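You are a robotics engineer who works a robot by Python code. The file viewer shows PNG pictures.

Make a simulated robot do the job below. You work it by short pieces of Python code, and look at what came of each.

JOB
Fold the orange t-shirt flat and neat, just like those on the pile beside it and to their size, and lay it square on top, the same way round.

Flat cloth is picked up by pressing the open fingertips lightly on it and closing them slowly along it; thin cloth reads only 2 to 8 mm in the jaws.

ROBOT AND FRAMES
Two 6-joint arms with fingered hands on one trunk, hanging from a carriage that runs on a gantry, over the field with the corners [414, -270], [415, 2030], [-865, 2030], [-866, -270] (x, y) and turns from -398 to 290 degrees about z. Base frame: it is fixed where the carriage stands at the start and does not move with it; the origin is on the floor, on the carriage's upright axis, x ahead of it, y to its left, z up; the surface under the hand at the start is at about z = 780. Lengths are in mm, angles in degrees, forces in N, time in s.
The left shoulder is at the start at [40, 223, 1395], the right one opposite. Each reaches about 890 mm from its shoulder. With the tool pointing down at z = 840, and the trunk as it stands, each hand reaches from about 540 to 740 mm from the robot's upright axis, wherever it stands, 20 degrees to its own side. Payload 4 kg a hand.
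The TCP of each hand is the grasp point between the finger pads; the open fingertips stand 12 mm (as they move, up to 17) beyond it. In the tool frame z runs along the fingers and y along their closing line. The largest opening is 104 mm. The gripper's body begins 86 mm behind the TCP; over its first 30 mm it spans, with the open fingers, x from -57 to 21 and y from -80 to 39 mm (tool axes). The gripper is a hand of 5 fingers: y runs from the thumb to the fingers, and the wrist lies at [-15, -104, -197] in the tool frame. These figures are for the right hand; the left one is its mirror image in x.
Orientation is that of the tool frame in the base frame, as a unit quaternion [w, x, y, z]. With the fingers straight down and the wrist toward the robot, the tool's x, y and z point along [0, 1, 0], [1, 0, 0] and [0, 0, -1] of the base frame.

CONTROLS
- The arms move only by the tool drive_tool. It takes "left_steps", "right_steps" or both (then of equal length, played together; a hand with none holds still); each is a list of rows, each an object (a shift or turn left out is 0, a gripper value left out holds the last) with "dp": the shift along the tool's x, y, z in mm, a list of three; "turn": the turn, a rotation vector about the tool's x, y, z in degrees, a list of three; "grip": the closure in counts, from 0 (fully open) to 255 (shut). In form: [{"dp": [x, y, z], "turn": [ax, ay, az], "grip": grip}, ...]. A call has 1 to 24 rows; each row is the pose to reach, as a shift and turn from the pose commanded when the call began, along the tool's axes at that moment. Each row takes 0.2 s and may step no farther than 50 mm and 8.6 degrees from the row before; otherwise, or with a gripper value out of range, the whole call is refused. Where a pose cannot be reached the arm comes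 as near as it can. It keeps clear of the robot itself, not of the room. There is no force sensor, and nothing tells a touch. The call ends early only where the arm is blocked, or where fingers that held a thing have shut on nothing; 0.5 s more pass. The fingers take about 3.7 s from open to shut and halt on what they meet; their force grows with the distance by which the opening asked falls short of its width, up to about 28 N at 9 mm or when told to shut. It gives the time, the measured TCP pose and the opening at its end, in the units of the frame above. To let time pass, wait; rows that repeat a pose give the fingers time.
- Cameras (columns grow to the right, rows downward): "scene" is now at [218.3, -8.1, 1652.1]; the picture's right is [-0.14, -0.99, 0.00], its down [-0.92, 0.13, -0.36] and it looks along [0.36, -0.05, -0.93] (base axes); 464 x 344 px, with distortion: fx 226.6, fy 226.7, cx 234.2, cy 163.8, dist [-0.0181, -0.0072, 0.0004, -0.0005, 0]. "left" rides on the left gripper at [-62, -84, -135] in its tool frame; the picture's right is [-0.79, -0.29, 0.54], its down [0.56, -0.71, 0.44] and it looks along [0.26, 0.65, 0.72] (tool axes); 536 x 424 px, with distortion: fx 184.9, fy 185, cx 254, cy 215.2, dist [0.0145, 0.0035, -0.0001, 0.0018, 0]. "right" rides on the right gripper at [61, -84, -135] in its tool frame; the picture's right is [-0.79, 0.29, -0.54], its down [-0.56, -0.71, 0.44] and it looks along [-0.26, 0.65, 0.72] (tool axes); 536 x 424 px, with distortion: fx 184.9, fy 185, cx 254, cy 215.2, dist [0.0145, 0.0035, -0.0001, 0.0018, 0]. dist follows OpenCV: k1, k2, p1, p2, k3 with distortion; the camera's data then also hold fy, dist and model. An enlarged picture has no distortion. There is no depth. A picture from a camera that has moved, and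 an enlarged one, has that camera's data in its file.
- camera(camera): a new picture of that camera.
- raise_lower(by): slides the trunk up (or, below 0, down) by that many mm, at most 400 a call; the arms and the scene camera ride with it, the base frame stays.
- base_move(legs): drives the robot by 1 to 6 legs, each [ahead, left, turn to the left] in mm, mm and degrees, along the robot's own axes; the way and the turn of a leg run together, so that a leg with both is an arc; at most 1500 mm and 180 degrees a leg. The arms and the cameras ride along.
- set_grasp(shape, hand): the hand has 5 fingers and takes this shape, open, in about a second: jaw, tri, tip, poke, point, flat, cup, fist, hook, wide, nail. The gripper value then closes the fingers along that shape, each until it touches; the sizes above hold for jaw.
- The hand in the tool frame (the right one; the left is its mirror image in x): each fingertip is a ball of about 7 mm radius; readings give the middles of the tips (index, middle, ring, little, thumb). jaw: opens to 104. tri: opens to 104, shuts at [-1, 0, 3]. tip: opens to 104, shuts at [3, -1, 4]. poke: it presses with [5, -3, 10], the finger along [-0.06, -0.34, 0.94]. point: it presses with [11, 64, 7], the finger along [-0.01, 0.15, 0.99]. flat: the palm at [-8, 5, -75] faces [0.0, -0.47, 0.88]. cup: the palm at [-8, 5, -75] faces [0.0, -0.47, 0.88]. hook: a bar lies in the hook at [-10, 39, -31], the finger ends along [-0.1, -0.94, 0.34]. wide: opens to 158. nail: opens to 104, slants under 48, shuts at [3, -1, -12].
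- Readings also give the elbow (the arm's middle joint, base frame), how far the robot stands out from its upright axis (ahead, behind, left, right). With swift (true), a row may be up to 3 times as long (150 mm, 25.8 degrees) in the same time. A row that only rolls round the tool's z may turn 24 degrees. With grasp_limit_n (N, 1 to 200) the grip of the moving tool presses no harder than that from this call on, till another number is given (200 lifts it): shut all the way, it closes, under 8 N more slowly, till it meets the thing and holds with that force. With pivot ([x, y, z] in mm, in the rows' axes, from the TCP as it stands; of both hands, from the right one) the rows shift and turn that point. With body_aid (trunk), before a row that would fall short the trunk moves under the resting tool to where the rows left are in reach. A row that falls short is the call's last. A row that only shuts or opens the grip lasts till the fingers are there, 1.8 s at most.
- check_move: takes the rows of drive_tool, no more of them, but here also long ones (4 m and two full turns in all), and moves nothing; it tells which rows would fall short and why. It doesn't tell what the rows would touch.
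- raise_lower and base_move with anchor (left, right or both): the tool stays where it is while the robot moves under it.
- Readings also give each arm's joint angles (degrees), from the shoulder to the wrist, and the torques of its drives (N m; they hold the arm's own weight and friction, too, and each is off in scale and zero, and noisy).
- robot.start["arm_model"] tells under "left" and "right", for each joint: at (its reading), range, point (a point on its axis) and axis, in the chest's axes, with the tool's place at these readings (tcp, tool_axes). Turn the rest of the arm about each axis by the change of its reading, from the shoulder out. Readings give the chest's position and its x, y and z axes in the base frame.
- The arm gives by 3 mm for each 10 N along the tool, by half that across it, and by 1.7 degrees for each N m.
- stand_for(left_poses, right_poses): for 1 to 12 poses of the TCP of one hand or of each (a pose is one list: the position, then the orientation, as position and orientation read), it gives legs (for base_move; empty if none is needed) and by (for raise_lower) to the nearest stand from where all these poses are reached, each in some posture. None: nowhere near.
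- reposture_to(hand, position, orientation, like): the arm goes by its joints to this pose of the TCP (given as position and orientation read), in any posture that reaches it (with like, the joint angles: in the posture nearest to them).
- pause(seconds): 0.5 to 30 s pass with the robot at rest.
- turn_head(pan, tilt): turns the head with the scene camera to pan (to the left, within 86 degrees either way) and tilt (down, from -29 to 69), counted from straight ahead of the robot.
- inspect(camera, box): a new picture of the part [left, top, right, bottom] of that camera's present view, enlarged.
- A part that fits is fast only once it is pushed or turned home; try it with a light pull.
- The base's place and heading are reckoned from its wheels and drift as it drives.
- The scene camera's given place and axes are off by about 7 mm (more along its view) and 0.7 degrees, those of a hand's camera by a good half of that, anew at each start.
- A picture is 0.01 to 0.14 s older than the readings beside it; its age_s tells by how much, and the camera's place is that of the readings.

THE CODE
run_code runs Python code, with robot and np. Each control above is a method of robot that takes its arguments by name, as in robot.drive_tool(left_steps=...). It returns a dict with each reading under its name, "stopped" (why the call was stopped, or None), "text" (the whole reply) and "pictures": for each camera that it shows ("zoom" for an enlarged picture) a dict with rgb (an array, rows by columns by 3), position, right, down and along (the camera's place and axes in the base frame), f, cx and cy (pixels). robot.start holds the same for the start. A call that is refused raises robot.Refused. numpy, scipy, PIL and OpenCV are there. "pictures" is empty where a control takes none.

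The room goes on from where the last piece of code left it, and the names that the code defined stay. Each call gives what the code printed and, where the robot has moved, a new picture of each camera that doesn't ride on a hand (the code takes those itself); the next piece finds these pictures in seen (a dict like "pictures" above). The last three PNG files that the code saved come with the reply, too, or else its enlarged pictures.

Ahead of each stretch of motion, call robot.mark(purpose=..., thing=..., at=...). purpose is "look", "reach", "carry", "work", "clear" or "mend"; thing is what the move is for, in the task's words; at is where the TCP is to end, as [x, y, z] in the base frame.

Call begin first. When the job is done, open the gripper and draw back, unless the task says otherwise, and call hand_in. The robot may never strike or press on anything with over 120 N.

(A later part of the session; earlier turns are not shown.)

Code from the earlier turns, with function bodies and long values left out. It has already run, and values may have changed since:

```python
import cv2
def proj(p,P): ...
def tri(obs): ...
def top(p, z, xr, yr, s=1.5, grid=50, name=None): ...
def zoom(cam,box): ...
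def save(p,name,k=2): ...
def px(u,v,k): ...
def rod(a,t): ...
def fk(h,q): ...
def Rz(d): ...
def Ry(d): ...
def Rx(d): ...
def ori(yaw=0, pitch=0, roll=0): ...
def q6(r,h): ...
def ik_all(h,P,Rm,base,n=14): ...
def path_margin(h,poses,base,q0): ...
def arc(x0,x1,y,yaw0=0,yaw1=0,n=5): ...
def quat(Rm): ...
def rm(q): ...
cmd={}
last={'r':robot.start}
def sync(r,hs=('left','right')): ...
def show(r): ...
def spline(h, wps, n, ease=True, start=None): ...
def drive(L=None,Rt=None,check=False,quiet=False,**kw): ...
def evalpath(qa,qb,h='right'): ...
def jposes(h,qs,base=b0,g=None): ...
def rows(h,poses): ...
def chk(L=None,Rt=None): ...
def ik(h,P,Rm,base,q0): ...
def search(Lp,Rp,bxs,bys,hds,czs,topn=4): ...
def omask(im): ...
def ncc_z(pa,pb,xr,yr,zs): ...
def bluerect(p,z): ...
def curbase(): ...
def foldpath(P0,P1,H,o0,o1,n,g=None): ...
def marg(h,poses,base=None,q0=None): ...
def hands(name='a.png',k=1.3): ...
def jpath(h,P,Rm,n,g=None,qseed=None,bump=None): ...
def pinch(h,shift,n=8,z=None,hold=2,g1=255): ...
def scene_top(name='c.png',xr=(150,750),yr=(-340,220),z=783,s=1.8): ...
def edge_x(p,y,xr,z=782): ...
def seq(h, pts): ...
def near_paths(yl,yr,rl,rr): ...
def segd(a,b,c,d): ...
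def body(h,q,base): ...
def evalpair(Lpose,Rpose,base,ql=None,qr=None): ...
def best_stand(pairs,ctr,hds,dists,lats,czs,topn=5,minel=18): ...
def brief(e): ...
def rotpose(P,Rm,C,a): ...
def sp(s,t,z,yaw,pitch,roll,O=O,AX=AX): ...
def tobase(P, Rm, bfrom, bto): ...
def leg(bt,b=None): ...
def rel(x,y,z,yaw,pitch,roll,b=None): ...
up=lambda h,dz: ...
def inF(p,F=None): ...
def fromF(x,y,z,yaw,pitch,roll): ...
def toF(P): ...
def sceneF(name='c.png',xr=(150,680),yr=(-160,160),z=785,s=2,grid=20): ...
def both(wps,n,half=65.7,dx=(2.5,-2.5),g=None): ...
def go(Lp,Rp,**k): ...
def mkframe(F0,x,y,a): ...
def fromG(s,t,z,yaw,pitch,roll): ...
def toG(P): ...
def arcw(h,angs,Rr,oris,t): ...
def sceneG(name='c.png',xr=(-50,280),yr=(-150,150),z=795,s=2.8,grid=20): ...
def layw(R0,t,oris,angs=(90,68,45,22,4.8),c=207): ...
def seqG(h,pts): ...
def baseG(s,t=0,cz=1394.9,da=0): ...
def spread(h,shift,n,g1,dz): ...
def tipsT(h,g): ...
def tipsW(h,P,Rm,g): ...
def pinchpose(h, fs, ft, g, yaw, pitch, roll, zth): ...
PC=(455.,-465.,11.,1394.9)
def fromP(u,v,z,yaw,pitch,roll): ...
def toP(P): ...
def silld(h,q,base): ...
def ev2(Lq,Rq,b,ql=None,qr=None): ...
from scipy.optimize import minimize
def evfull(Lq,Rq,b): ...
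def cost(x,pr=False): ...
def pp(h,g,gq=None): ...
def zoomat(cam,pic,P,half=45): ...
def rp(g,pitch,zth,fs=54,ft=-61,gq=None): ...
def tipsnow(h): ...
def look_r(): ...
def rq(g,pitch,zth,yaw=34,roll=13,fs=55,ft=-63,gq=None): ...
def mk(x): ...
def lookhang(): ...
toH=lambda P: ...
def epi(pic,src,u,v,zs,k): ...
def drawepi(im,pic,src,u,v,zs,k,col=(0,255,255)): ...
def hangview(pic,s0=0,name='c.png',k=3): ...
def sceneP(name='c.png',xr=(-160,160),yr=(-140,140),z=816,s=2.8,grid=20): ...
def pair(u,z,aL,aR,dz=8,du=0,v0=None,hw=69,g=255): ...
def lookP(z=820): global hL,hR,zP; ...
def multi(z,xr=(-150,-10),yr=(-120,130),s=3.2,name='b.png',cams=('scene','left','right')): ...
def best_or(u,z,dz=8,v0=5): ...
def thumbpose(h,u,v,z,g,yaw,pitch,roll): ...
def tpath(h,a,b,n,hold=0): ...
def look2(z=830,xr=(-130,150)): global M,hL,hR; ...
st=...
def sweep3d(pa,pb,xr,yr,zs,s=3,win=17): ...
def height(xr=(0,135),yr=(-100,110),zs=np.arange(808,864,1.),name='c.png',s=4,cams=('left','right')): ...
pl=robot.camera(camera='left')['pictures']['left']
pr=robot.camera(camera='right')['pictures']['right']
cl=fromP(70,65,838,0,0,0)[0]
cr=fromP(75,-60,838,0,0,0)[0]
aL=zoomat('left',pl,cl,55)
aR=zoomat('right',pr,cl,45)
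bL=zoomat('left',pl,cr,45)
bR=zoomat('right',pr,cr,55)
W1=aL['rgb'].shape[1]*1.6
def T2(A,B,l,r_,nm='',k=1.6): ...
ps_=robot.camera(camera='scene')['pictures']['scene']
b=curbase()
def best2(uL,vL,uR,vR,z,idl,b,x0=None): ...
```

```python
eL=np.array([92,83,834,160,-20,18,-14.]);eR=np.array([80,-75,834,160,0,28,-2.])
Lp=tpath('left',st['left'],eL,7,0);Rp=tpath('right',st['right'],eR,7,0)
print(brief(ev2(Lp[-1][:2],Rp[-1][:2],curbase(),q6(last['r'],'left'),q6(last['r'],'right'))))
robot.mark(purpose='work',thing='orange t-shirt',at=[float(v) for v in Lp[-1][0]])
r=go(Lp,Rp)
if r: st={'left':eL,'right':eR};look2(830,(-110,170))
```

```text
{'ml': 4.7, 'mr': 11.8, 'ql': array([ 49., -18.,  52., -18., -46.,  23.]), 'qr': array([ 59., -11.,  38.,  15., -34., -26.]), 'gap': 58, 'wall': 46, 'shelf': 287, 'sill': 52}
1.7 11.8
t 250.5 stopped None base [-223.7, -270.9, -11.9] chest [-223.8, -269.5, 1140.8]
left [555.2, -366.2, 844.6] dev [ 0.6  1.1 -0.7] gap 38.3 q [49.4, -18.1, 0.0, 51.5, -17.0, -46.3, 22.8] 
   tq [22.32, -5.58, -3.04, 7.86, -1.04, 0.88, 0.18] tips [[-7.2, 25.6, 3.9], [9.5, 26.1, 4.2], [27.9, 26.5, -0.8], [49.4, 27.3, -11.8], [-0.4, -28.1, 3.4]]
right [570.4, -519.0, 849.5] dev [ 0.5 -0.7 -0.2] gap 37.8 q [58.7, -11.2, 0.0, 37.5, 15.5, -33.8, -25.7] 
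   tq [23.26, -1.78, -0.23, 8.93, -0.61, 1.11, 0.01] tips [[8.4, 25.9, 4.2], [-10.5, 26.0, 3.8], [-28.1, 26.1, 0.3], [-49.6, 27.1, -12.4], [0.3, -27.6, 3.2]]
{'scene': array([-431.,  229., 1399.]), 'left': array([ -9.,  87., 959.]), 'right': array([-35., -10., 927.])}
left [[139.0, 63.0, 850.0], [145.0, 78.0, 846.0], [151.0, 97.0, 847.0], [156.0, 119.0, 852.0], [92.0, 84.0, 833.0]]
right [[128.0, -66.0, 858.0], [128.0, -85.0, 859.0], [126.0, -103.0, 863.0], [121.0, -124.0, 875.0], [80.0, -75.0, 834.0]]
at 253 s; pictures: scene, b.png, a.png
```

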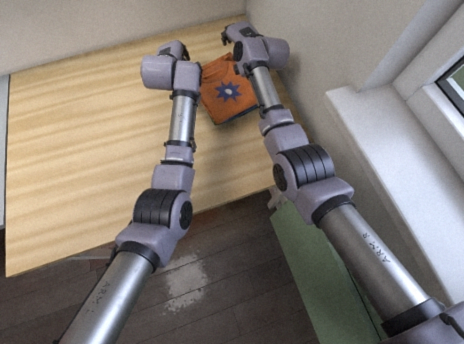

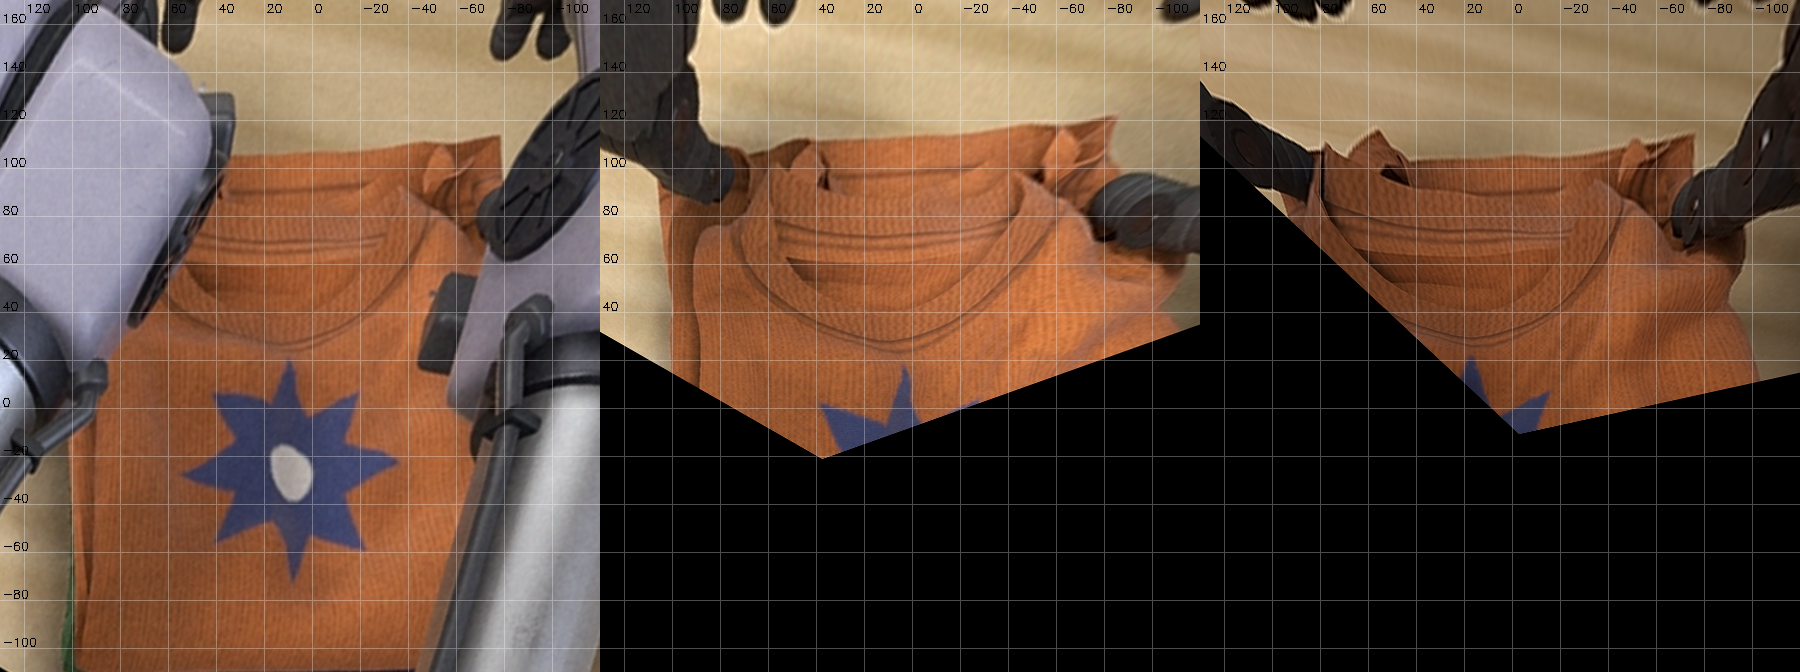

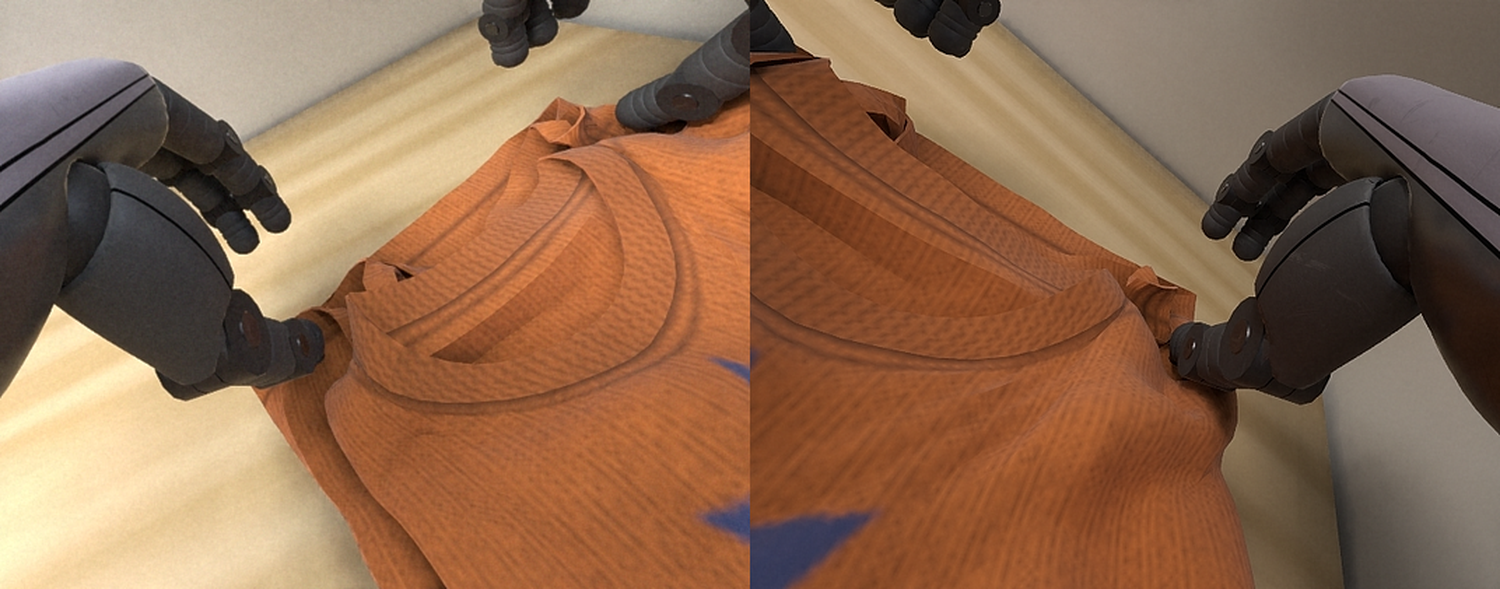

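```python
pl=robot.camera(camera='left')['pictures']['left'];pr=robot.camera(camera='right')['pictures']['right']
cl=fromP(90,65,830,0,0,0)[0];cr=fromP(92,-58,830,0,0,0)[0]
aL=zoomat('left',pl,cl,55);aR=zoomat('right',pr,cl,45);bL=zoomat('left',pl,cr,45);bR=zoomat('right',pr,cr,55)
save(np.hstack([aL['rgb'],aR['rgb']]),'a.png',1.6);save(np.hstack([bL['rgb'],bR['rgb']]),'b.png',1.6)
ps_=robot.camera(camera='scene')['pictures']['scene'];zS=zoomat('scene',ps_,fromP(0,0,825,0,0,0)[0],42);save(zS,'c.png',2.2)
```

```text
at 254 s; pictures: a.png, b.png, c.png
```

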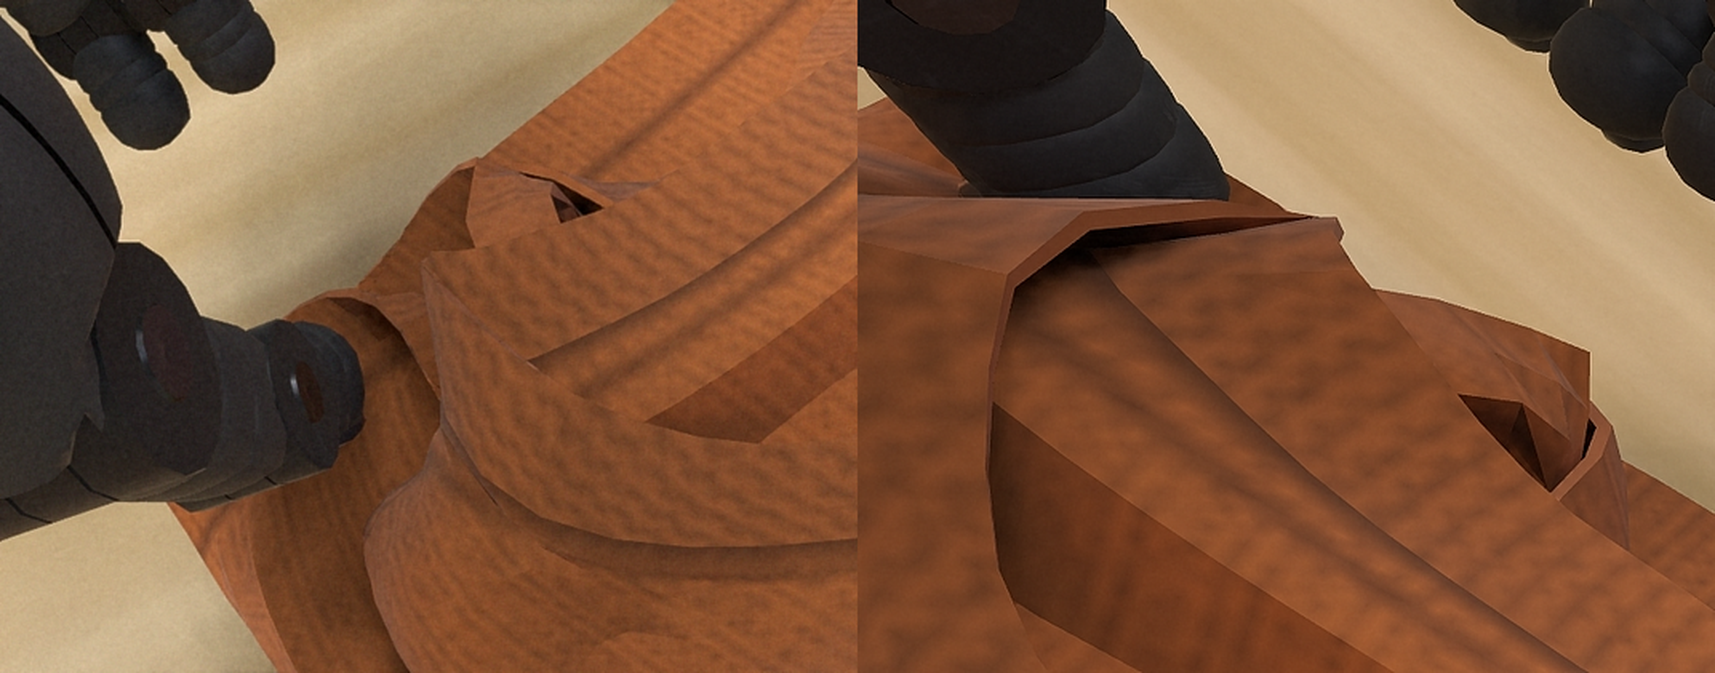

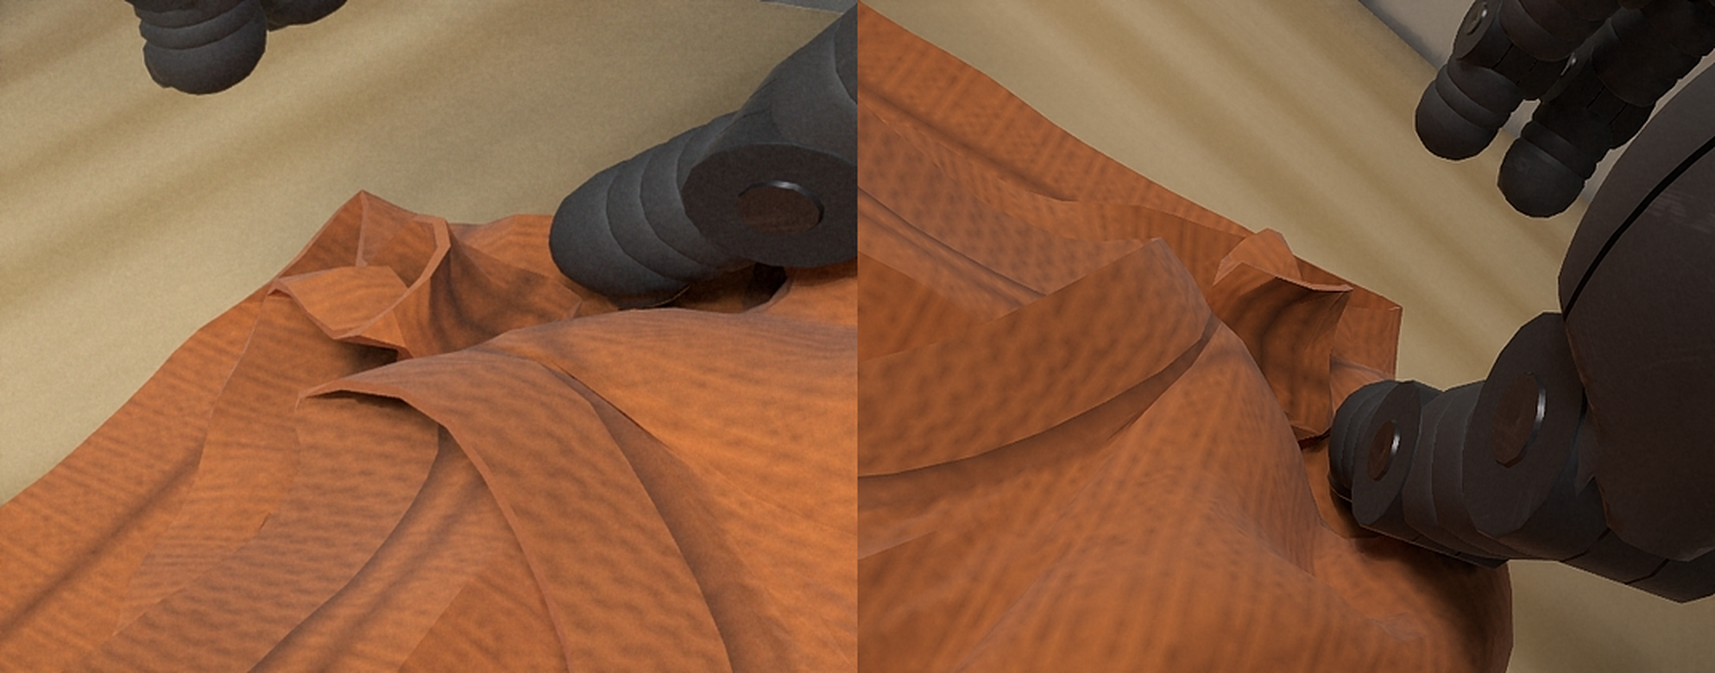

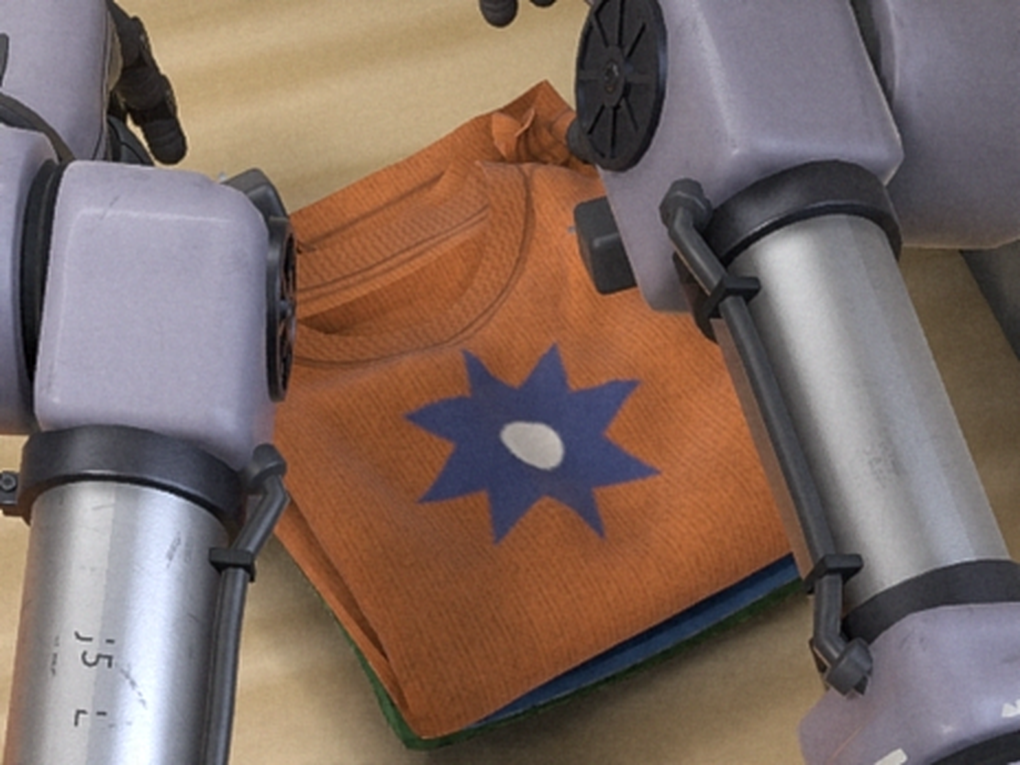

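```python
T2(aL,aR,(430,256),(1336,222),'L collar tip');T2(aL,aR,(476,160),(1589,352),'L hem loop');T2(aL,aR,(602,208),(1553,490),'L loop base')
T2(bL,bR,(300,397),(1162,238),'R collar tip');T2(bL,bR,(362,191),(1399,307),'hem R corner');T2(bL,bR,(441,219),(1351,288),'R hem loop');T2(bL,bR,(270,291),(1262,230),'R loop2')
for nm,s_,o in(('hem R corner',(545,80),(bR,*px(1399-857.6,307,1.6))),('R collar tip',(477,162),(bR,*px(1162-857.6,238,1.6)))):
    X,e=tri([(zS,*px(*s_,2.2)),o]);print(nm,toP(X).round(),e)
```

```text
L collar tip [ 86.  62. 848.] 0.9
L hem loop [ 98.  47. 843.] 1.1
L loop base [ 83.  38. 838.] 0.6
R collar tip [ 92. -35. 834.] 1.6
hem R corner [114. -76. 833.] 3.0
R hem loop [ 92. -59. 845.] 2.0
R loop2 [106. -49. 836.] 2.9
hem R corner [113. -76. 831.] [1.009533045854181, 1.009533045853954]
R collar tip [ 85. -33. 838.] [0.25576977717861776, 0.2557697771785099]
at 254 s; pictures: none, as the robot has not moved
```

```python
b=curbase()
def tp(h,a): return thumbpose(h,*a)
hovL=np.array([45,82,880,160,-18,3,-16.]);hovR=np.array([32,-63,876,160,-8,12,4.])
pinL=np.array([42,82,841,160,-14,-6,-13.]);pinR=np.array([30,-63,838,164,-13,-4,8.])
for dx in(0,35,50):
    bb=(b[0]+dx,b[1],b[2],b[3]);print(dx)
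    for nm,(l,r_) in(('hover',(hovL,hovR)),('pinch',(pinL,pinR)),('pulled',([100,82,858,240,-14,0,-13],[88,-72,855,240,-11,4,6])),('sweep',([122,84,834,160,-18,16,-14],[112,-76,832,160,-4,24,2]))):
        e=evfull(tp('left',l)[:2],tp('right',r_)[:2],bb);print('   ',nm,{k:np.round(v,1 if np.ndim(v)==0 else 0).tolist() for k,v in e.items()})
for h,a in(('left',pinL),('right',pinR)): print([toP(w_).round(0).tolist() for w_ in tipsW(h,*tp(h,a))])
```

```text
0
    hover {'el': 0.0, 'er': 0.0, 'ml': 3.1, 'mr': 9.8, 'gap': 37.7, 'wall': 55.8, 'sill': 61.1, 'ql': [54.0, -20.0, 58.0, -11.0, -70.0, 22.0], 'qr': [59.0, -13.0, 49.0, 1.0, -60.0, -5.0]}
    pinch {'el': 0.0, 'er': 15.6, 'ml': 4.1, 'mr': 3.7, 'gap': 34.5, 'wall': 46.0, 'sill': 78.8, 'ql': [59.0, -19.0, 43.0, -11.0, -69.0, 27.0], 'qr': [79.0, -11.0, 6.0, 5.0, -51.0, 2.0]}
    pulled {'el': 0.0, 'er': 29.7, 'ml': 6.3, 'mr': 0.0, 'gap': 38.9, 'wall': 51.6, 'sill': 88.1, 'ql': [64.0, -17.0, 35.0, -12.0, -61.0, 28.0], 'qr': [81.0, -12.0, 2.0, 3.0, -42.0, 1.0]}
    sweep {'el': 0.0, 'er': 26.6, 'ml': 7.3, 'mr': 0.0, 'gap': 55.9, 'wall': 50.3, 'sill': 68.0, 'ql': [58.0, -16.0, 36.0, -17.0, -41.0, 28.0], 'qr': [77.0, -11.0, 2.0, 13.0, -19.0, -16.0]}
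35
    hover {'el': 1.2, 'er': 0.0, 'ml': -0.0, 'mr': 8.9, 'gap': 37.9, 'wall': 55.8, 'sill': 64.9, 'ql': [47.0, -23.0, 69.0, -15.0, -75.0, 20.0], 'qr': [51.0, -14.0, 65.0, -0.0, -68.0, -6.0]}
    pinch {'el': 0.0, 'er': 0.0, 'ml': 1.2, 'mr': 11.0, 'gap': 34.0, 'wall': 47.8, 'sill': 54.9, 'ql': [51.0, -22.0, 57.0, -15.0, -76.0, 25.0], 'qr': [62.0, -12.0, 40.0, 2.0, -69.0, 1.0]}
    pulled {'el': 0.0, 'er': 0.0, 'ml': 3.7, 'mr': 10.6, 'gap': 36.0, 'wall': 56.0, 'sill': 60.0, 'ql': [55.0, -19.0, 52.0, -15.0, -70.0, 26.0], 'qr': [69.0, -12.0, 26.0, 2.0, -55.0, -0.0]}
    sweep {'el': 0.0, 'er': 0.0, 'ml': 4.7, 'mr': 11.0, 'gap': 51.8, 'wall': 53.3, 'sill': 54.9, 'ql': [49.0, -18.0, 53.0, -18.0, -49.0, 25.0], 'qr': [61.0, -12.0, 33.0, 9.0, -35.0, -15.0]}
50
    hover {'el': 19.9, 'er': 0.0, 'ml': -1.1, 'mr': 8.5, 'gap': 48.2, 'wall': 55.8, 'sill': 66.3, 'ql': [45.0, -23.0, 73.0, -16.0, -77.0, 19.0], 'qr': [48.0, -14.0, 70.0, -1.0, -71.0, -7.0]}
    pinch {'el': 2.1, 'er': 0.0, 'ml': 0.0, 'mr': 10.7, 'gap': 34.7, 'wall': 47.8, 'sill': 57.2, 'ql': [48.0, -23.0, 62.0, -16.0, -78.0, 24.0], 'qr': [58.0, -12.0, 49.0, 1.0, -74.0, 1.0]}
    pulled {'el': 0.0, 'er': 0.0, 'ml': 2.4, 'mr': 10.2, 'gap': 35.6, 'wall': 56.0, 'sill': 59.2, 'ql': [52.0, -21.0, 58.0, -16.0, -72.0, 25.0], 'qr': [63.0, -13.0, 40.0, 0.0, -62.0, -0.0]}
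    sweep {'el': 0.0, 'er': 0.0, 'ml': 2.6, 'mr': 10.6, 'gap': 51.1, 'wall': 53.3, 'sill': 57.8, 'ql': [46.0, -20.0, 59.0, -19.0, -52.0, 23.0], 'qr': [55.0, -12.0, 44.0, 8.0, -40.0, -15.0]}
[[92.0, 60.0, 836.0], [96.0, 77.0, 832.0], [101.0, 94.0, 832.0], [109.0, 116.0, 840.0], [42.0, 82.0, 841.0]]
[[83.0, -66.0, 834.0], [79.0, -83.0, 832.0], [75.0, -101.0, 833.0], [72.0, -123.0, 843.0], [30.0, -63.0, 838.0]]
at 254 s; pictures: none, as the robot has not moved
```

```python
hovL=np.array([52,83,874,160,-20,2,-17.]);hovR=np.array([38,-64,872,162,-9,10,6.])
Lp=spline('left',[tp('left',[86,83,856,160,-20,14,-15]),tp('left',hovL)],7);Rp=spline('right',[tp('right',[73,-73,855,160,-2,24,0]),tp('right',hovR)],7)
bb=(b[0]+25,b[1],b[2],b[3]);e=evfull(Lp[-1][:2],Rp[-1][:2],bb);print({k:np.round(v,1 if np.ndim(v)==0 else 0).tolist() for k,v in e.items()})
robot.mark(purpose='reach',thing='orange t-shirt',at=[float(v) for v in Lp[-1][0]])
r=go(Lp,Rp)
if r:
    st={'left':hovL,'right':hovR};look2(833,(-130,150))
```

```text
{'el': 0.0, 'er': 0.0, 'ml': 2.7, 'mr': 9.9, 'gap': 50.2, 'wall': 51.6, 'sill': 61.0, 'ql': [51.0, -20.0, 63.0, -9.0, -73.0, 19.0], 'qr': [56.0, -13.0, 56.0, 1.0, -65.0, -4.0]}
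4.7 10.5
t 256.2 stopped None base [-223.7, -270.9, -11.9] chest [-223.9, -269.5, 1140.8]
left [517.7, -375.7, 876.9] dev [ 0.4  1.1 -1.2] gap 38.3 q [55.3, -18.2, 0.0, 54.4, -7.1, -68.9, 20.0] 
   tq [23.86, -3.77, -3.15, 7.25, -0.74, 0.76, 0.14] tips [[-7.2, 25.6, 3.9], [9.5, 26.1, 4.2], [27.9, 26.5, -0.8], [49.4, 27.3, -11.8], [-0.4, -28.1, 3.4]]
right [530.8, -520.9, 879.3] dev [ 0.3 -0.6 -0.6] gap 37.8 q [61.7, -12.5, 0.0, 43.1, 2.3, -58.4, -2.8] 
   tq [23.14, -1.23, -0.25, 8.79, -0.7, 0.89, -0.03] tips [[8.4, 25.9, 4.2], [-10.5, 26.0, 3.8], [-28.1, 26.1, 0.3], [-49.6, 27.1, -12.4], [0.3, -27.6, 3.2]]
{'scene': array([-431.,  229., 1398.]), 'left': array([ -12.,   86., 1020.]), 'right': array([ -34.,   -4., 1003.])}
left [[100.0, 60.0, 876.0], [106.0, 74.0, 871.0], [113.0, 92.0, 871.0], [121.0, 114.0, 875.0], [52.0, 84.0, 873.0]]
right [[91.0, -65.0, 881.0], [88.0, -84.0, 879.0], [85.0, -102.0, 881.0], [80.0, -124.0, 891.0], [38.0, -64.0, 871.0]]
at 256 s; pictures: scene, b.png, a.png
```

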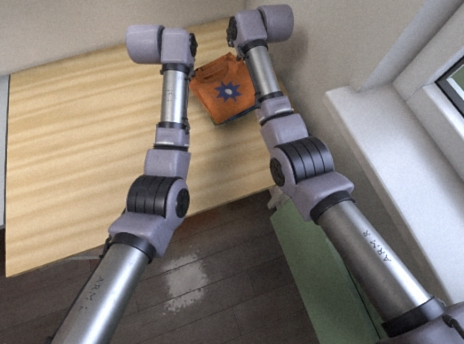

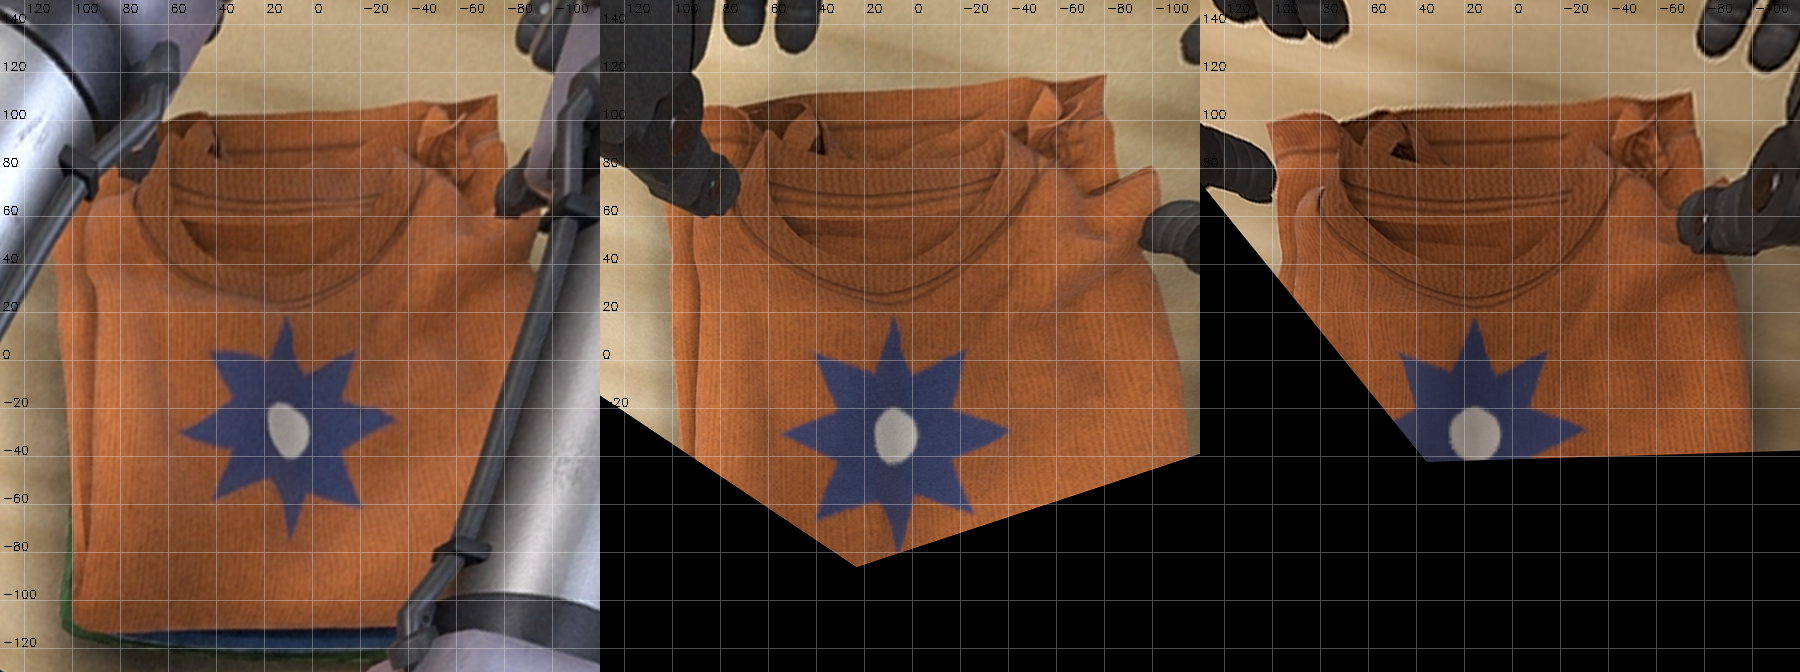

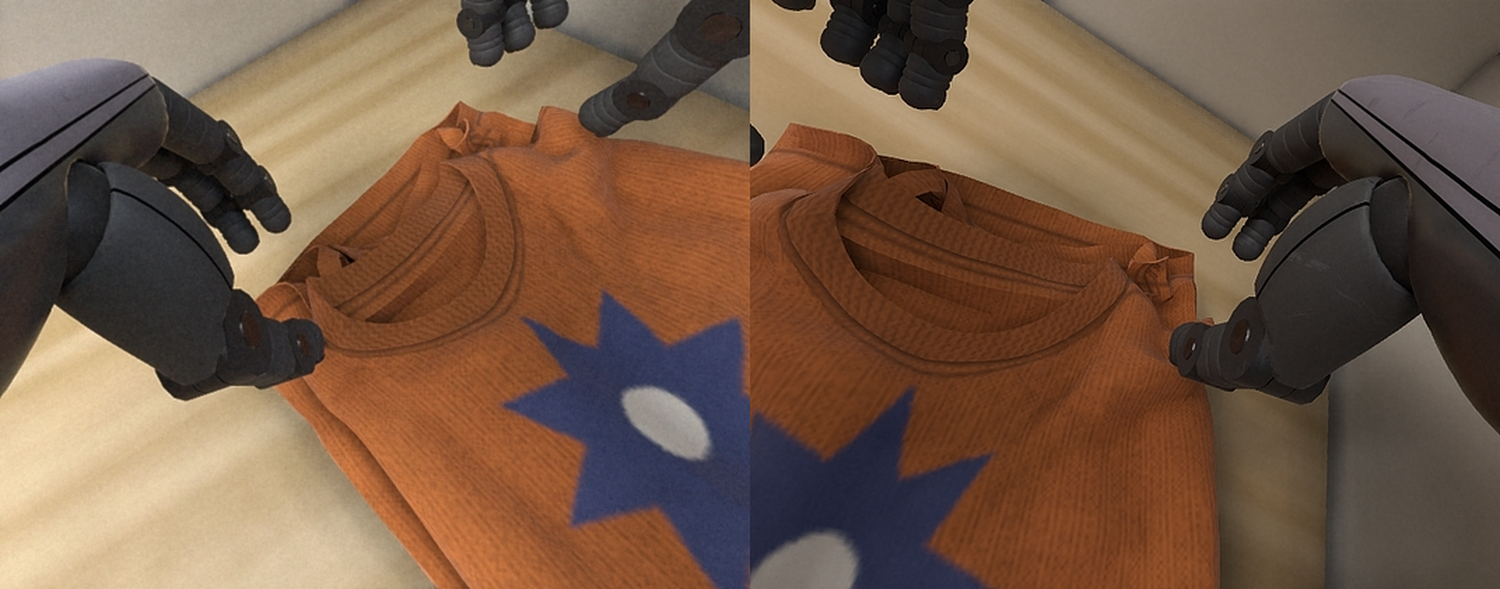

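```python
pl=robot.camera(camera='left')['pictures']['left'];pr=robot.camera(camera='right')['pictures']['right']
cl=fromP(75,75,835,0,0,0)[0];cr=fromP(72,-65,833,0,0,0)[0]
aL=zoomat('left',pl,cl,40);aR=zoomat('right',pr,cl,36);bL=zoomat('left',pl,cr,36);bR=zoomat('right',pr,cr,42)
save(np.hstack([aL['rgb'],aR['rgb']]),'a.png',1.6);save(np.hstack([bL['rgb'],bR['rgb']]),'b.png',1.6)
ps_=robot.camera(camera='scene')['pictures']['scene'];zS=zoomat('scene',ps_,fromP(75,0,830,0,0,0)[0],28);save(zS,'c.png',2.2)
```

```text
at 256 s; pictures: a.png, b.png, c.png
```

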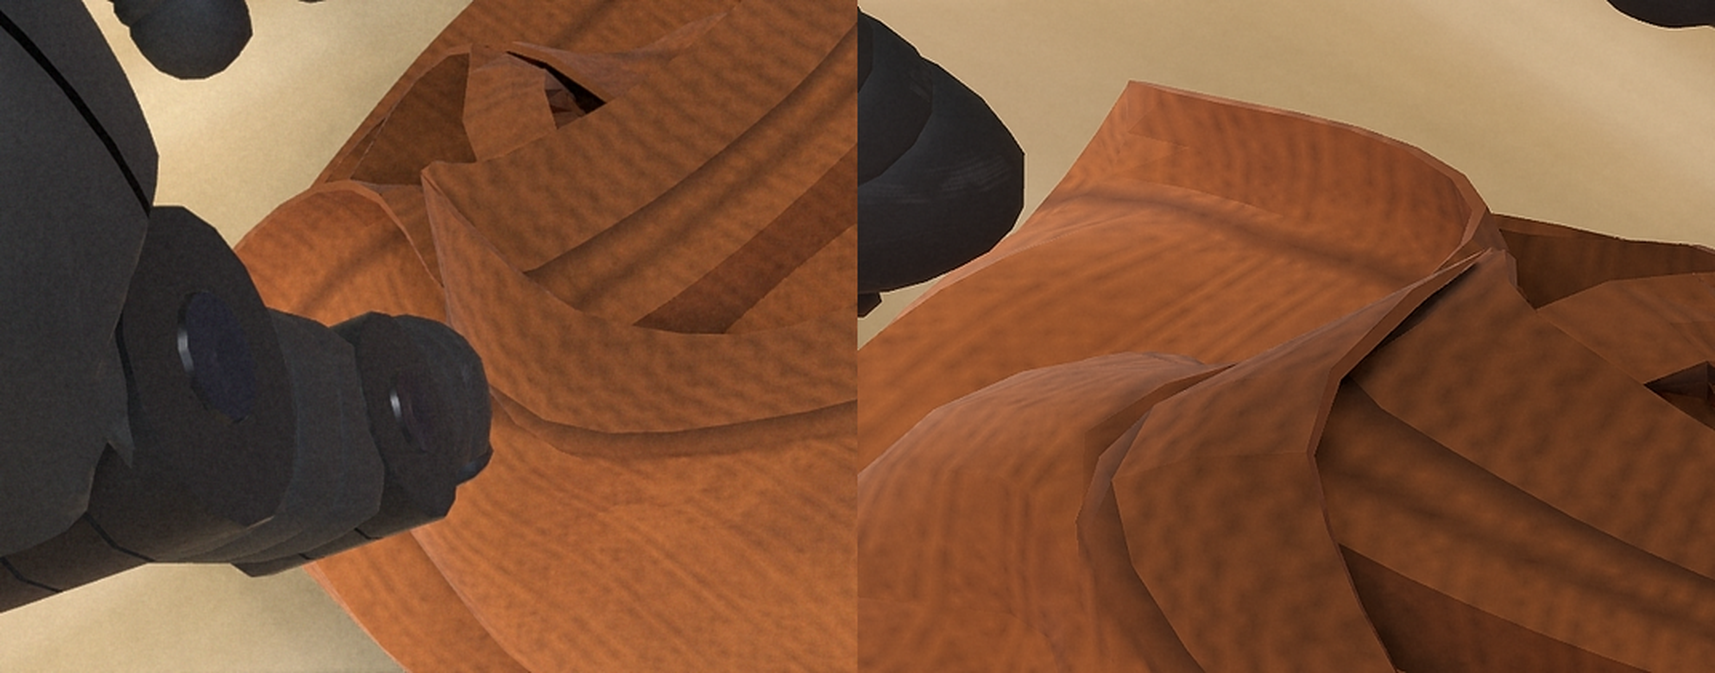

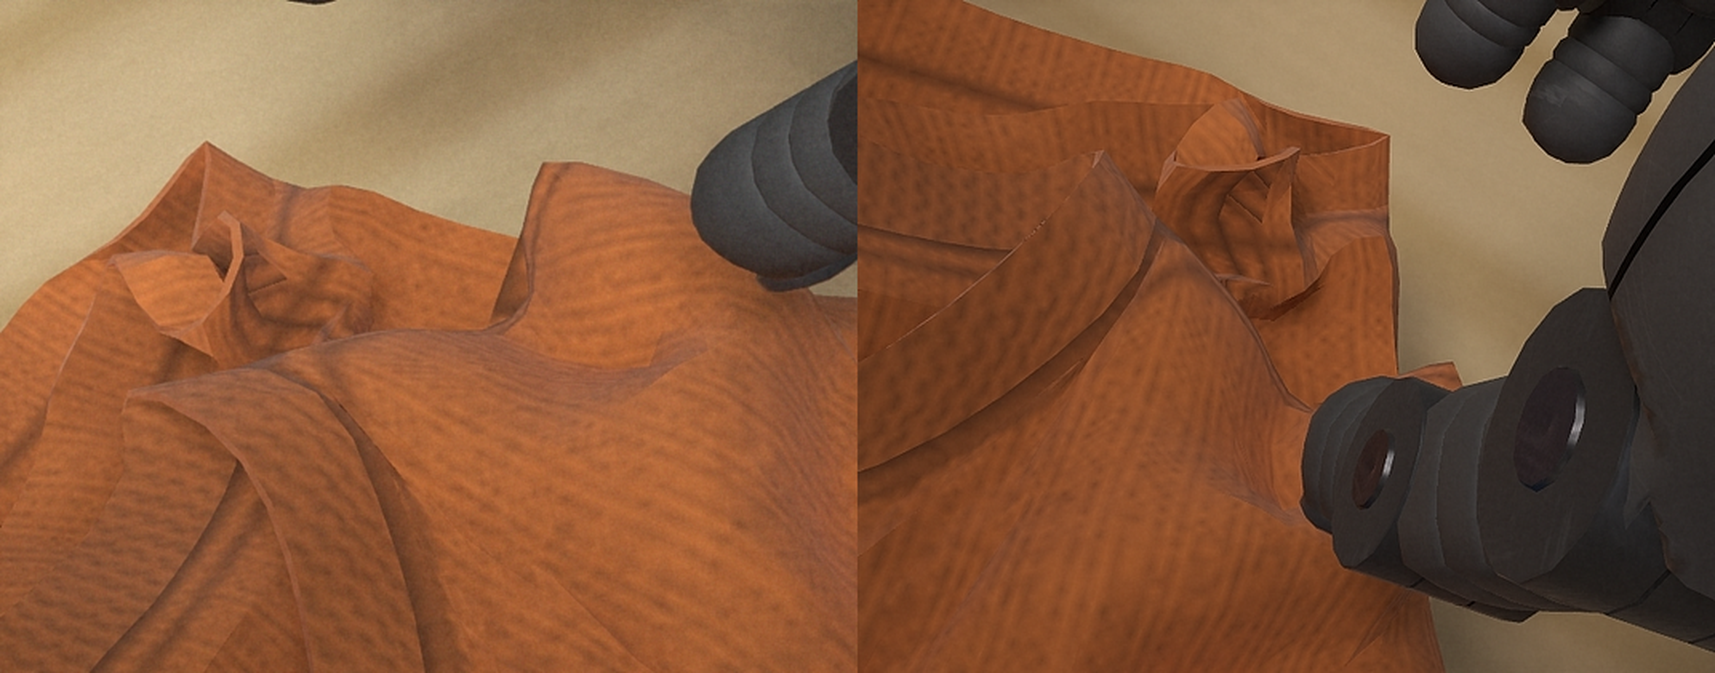

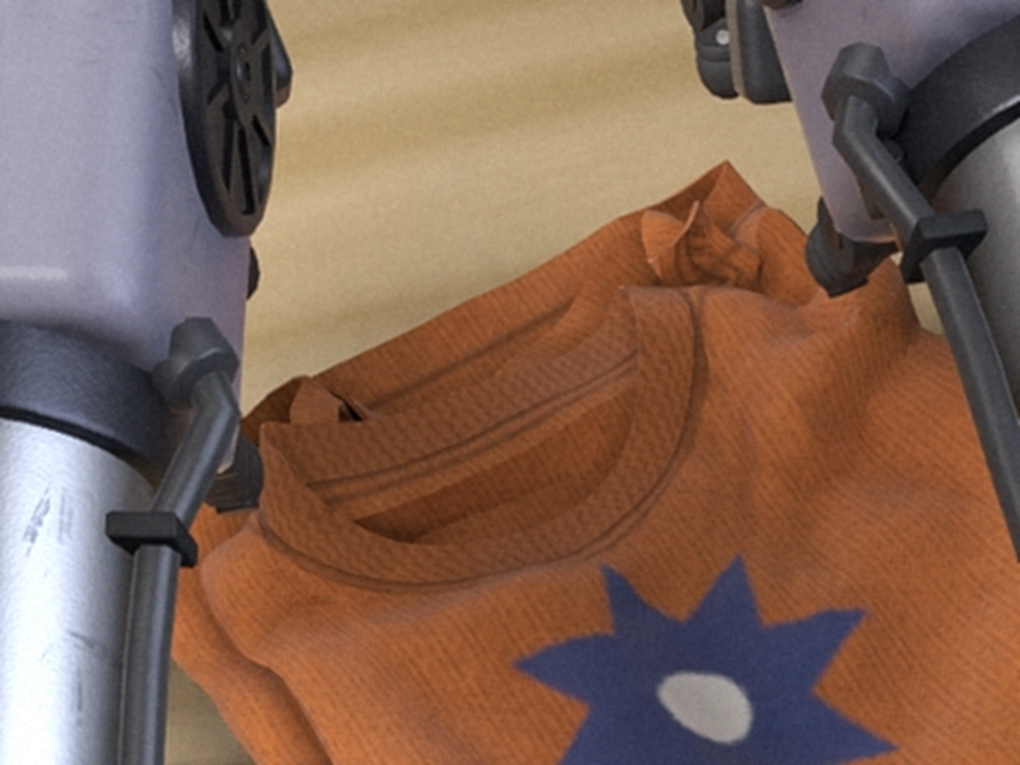

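```python
T2(aL,aR,(425,172),(1492,250),'L collar tip');T2(aL,aR,(530,273),(1352,378),'L neck seam');T2(aL,aR,(342,181),(1468,180),'L hem top edge');T2(aL,aR,(608,103),(1645,385),'loop base')
T2(bL,bR,(130,392),(1098,152),'R collar tip');T2(bL,bR,(207,143),(1389,136),'hem R corner');T2(bL,bR,(228,212),(1298,149),'R hem loop');T2(bL,bR,(543,163),(1452,363),'R shoulder corner');T2(bL,bR,(495,330),(1305,408),'R shoulder dip');T2(bL,bR,(325,345),(1160,232),'R collar base');T2(bL,bR,(335,187),(1392,238),'hem side');T2(bL,bR,(355,332),(1262,318),'loop foot')
for nm,s_,o in(('L collar base',(260,530),(aR,*px(1225-857.6,368,1.6))),('L sh round',(200,572),(aR,*px(1030-857.6,370,1.6))),('L tip',(262,424),(aR,*px(1492-857.6,250,1.6))),('R sh corner',(890,262),(bL,*px(543,163,1.6)))):
    X,e=tri([(zS,*px(*s_,2.2)),o]);print(nm,toP(X).round(),round(e[0],1))
```

```text
L collar tip [ 85.  63. 848.] 1.4
L neck seam [ 65.  62. 850.] 0.9
L hem top edge [ 95.  71. 843.] 1.2
loop base [ 71.  43. 856.] 1.6
R collar tip [ 90. -33. 837.] 2.8
hem R corner [113. -76. 836.] 3.1
R hem loop [ 96. -58. 846.] 2.8
R shoulder corner [ 71. -84. 846.] 2.9
R shoulder dip [ 65. -69. 834.] 2.5
R collar base [ 69. -40. 855.] 2.2
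hem side [ 94. -78. 835.] 2.6
loop foot [ 79. -62. 829.] 3.0
L collar base [ 68.  75. 836.] 2.4
L sh round [ 69.  91. 828.] 0.5
L tip [ 84.  63. 846.] 0.6
R sh corner [  84. -109.  816.] 6.2
at 256 s; pictures: none, as the robot has not moved
```

```python
def midpose(h,u,v,z,g,yaw,pitch,roll):
    # point midway between thumb and index/middle tips at (u,v,z)
    _,Rm=fromP(0,0,0,yaw,pitch,roll);T=tipsT(h,min(g,240))@Rm.T;c=(T[4]+(T[0]+T[1])/2)/2
    return (fromP(u,v,z,0,0,0)[0]-c,Rm,g)
mp=lambda h,a:midpose(h,*a)
pinL=np.array([66,66,843.5,178,-72,11,4.]);pinR=np.array([61,-79,838,170,-6,4,4.])
for h,a in(('left',pinL),('right',pinR)): print([toP(w_).round(0).tolist() for w_ in tipsW(h,*mp(h,a))])
for dx in(0,25,40):
    bb=(b[0]+dx,b[1],b[2],b[3]);print(dx)
    for nm,(l,r_) in(('pinch',(pinL,pinR)),('pulled',([98,66,862,240,-68,14,0],[95,-79,858,240,-5,14,3])),('down',([98,66,842,240,-68,14,0],[96,-79,836,240,-5,16,3])),('sweep',([100,66,880,180,-60,14,-4],[135,-82,846,170,-3,34,0]))):
        e=evfull(mp('left',l)[:2],mp('right',r_)[:2],bb);print('   ',nm,{k:np.round(v,1 if np.ndim(v)==0 else 0).tolist() for k,v in e.items()})
```

```text
[[65.0, 41.0, 847.0], [82.0, 47.0, 848.0], [98.0, 52.0, 853.0], [116.0, 60.0, 867.0], [59.0, 88.0, 840.0]]
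[[87.0, -73.0, 839.0], [85.0, -91.0, 839.0], [83.0, -109.0, 842.0], [80.0, -130.0, 853.0], [36.0, -76.0, 837.0]]
0
    pinch {'el': 0.0, 'er': 0.0, 'ml': 9.1, 'mr': 12.2, 'gap': 78.0, 'wall': 41.1, 'sill': 58.7, 'ql': [56.0, -14.0, 52.0, 20.0, -69.0, -42.0], 'qr': [73.0, -11.0, 16.0, 6.0, -50.0, -9.0]}
    pulled {'el': 0.0, 'er': 1.3, 'ml': 12.2, 'mr': 11.7, 'gap': 79.7, 'wall': 47.1, 'sill': 63.3, 'ql': [63.0, -11.0, 41.0, 26.0, -64.0, -40.0], 'qr': [74.0, -11.0, 15.0, 8.0, -39.0, -11.0]}
    down {'el': 0.0, 'er': 2.0, 'ml': 12.4, 'mr': 11.8, 'gap': 79.9, 'wall': 46.9, 'sill': 56.2, 'ql': [63.0, -11.0, 38.0, 27.0, -61.0, -42.0], 'qr': [71.0, -11.0, 15.0, 9.0, -35.0, -12.0]}
    sweep {'el': 0.0, 'er': 8.8, 'ml': 11.3, 'mr': 0.6, 'gap': 87.0, 'wall': 50.5, 'sill': 56.8, 'ql': [62.0, -12.0, 46.0, 21.0, -64.0, -29.0], 'qr': [76.0, -10.0, 3.0, 40.0, -11.0, -45.0]}
25
    pinch {'el': 0.0, 'er': 0.0, 'ml': 7.3, 'mr': 11.6, 'gap': 78.0, 'wall': 41.1, 'sill': 52.1, 'ql': [50.0, -16.0, 63.0, 17.0, -74.0, -41.0], 'qr': [60.0, -11.0, 43.0, 4.0, -63.0, -8.0]}
    pulled {'el': 0.0, 'er': 0.0, 'ml': 10.6, 'mr': 11.1, 'gap': 79.5, 'wall': 47.1, 'sill': 54.7, 'ql': [56.0, -12.0, 55.0, 23.0, -70.0, -37.0], 'qr': [60.0, -12.0, 42.0, 5.0, -53.0, -10.0]}
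    down {'el': 0.0, 'er': 0.0, 'ml': 10.8, 'mr': 11.2, 'gap': 79.5, 'wall': 47.0, 'sill': 54.7, 'ql': [55.0, -12.0, 53.0, 23.0, -67.0, -39.0], 'qr': [58.0, -12.0, 42.0, 6.0, -48.0, -11.0]}
    sweep {'el': 0.0, 'er': 0.0, 'ml': 9.7, 'mr': 11.7, 'gap': 85.3, 'wall': 48.4, 'sill': 52.9, 'ql': [55.0, -13.0, 58.0, 18.0, -70.0, -27.0], 'qr': [56.0, -11.0, 39.0, 17.0, -27.0, -25.0]}
40
    pinch {'el': 0.0, 'er': 0.0, 'ml': 6.0, 'mr': 11.3, 'gap': 78.0, 'wall': 41.1, 'sill': 54.7, 'ql': [47.0, -17.0, 68.0, 16.0, -77.0, -41.0], 'qr': [56.0, -12.0, 51.0, 3.0, -67.0, -8.0]}
    pulled {'el': 0.0, 'er': 0.0, 'ml': 9.6, 'mr': 10.7, 'gap': 79.5, 'wall': 47.1, 'sill': 57.1, 'ql': [52.0, -13.0, 61.0, 21.0, -73.0, -36.0], 'qr': [56.0, -12.0, 50.0, 4.0, -57.0, -10.0]}
    down {'el': 0.0, 'er': 0.0, 'ml': 9.8, 'mr': 10.9, 'gap': 79.5, 'wall': 47.0, 'sill': 57.2, 'ql': [51.0, -13.0, 60.0, 22.0, -70.0, -37.0], 'qr': [54.0, -12.0, 50.0, 5.0, -52.0, -11.0]}
    sweep {'el': 0.0, 'er': 0.0, 'ml': 8.6, 'mr': 11.3, 'gap': 85.3, 'wall': 48.4, 'sill': 55.8, 'ql': [52.0, -14.0, 64.0, 17.0, -73.0, -26.0], 'qr': [51.0, -12.0, 48.0, 15.0, -31.0, -23.0]}
at 256 s; pictures: none, as the robot has not moved
```

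```python
pinL=np.array([66,66,843.5,178,-72,11,4.]);pinR=np.array([60,-81,838.5,170,-6,9,4.])
Lp=spline('left',[mp('left',[68,67,866,176,-62,10,0]),mp('left',pinL)],11);Rp=spline('right',[mp('right',[61,-80,860,168,-7,9,4]),mp('right',pinR)],11)
robot.mark(purpose='reach',thing='orange t-shirt',at=[float(v) for v in Lp[-1][0]])
r=go(Lp,Rp)
def lookc(cl,cr):
    global aL,aR,bL,bR,zS
    pl=robot.camera(camera='left')['pictures']['left'];pr=robot.camera(camera='right')['pictures']['right']
    cl=fromP(*cl,0,0,0)[0];cr=fromP(*cr,0,0,0)[0]
    aL=zoomat('left',pl,cl,55);aR=zoomat('right',pr,cl,45);bL=zoomat('left',pl,cr,45);bR=zoomat('right',pr,cr,55)
    save(np.hstack([aL['rgb'],aR['rgb']]),'a.png',1.6);save(np.hstack([bL['rgb'],bR['rgb']]),'b.png',1.6)
    ps_=robot.camera(camera='scene')['pictures']['scene'];zS=zoomat('scene',ps_,fromP(10,0,830,0,0,0)[0],44);save(zS,'c.png',2.2)
    for h in cmd: print(h,[toP(w_).round(0).tolist() for w_ in tipsnow(h)])
if r: lookc((70,64,843),(66,-76,838))
```

```text
4.9 10.6
t 258.7 stopped None base [-223.7, -270.9, -11.9] chest [-223.8, -269.4, 1140.8]
left [507.2, -386.9, 846.6] dev [ 1.   0.9 -0.8] gap 31.9 q [56.2, -13.8, 0.0, 51.7, 20.3, -69.4, -42.7] 
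   tq [24.42, -4.11, -3.11, 7.43, -0.22, 0.64, 0.25] tips [[-7.4, 23.0, 3.1], [9.5, 23.1, 3.5], [27.9, 24.1, -0.6], [48.3, 24.7, -12.2], [-0.4, -24.0, 2.7]]
right [529.8, -532.8, 842.3] dev [ 0.7 -0.1 -0.2] gap 35.0 q [62.3, -10.8, 0.0, 36.5, 5.7, -53.7, -9.0] 
   tq [22.88, -1.17, -0.23, 8.79, -0.8, 0.79, 0.0] tips [[8.0, 23.9, 3.5], [-10.3, 25.6, 4.0], [-27.5, 24.6, 0.2], [-48.2, 24.8, -11.9], [-0.1, -23.9, 3.4]]
left [[66.0, 42.0, 847.0], [82.0, 47.0, 848.0], [100.0, 53.0, 854.0], [118.0, 60.0, 867.0], [59.0, 89.0, 839.0]]
right [[85.0, -75.0, 843.0], [85.0, -94.0, 842.0], [82.0, -111.0, 844.0], [78.0, -132.0, 855.0], [38.0, -78.0, 835.0]]
at 261 s; pictures: scene, a.png, b.png, c.png
```

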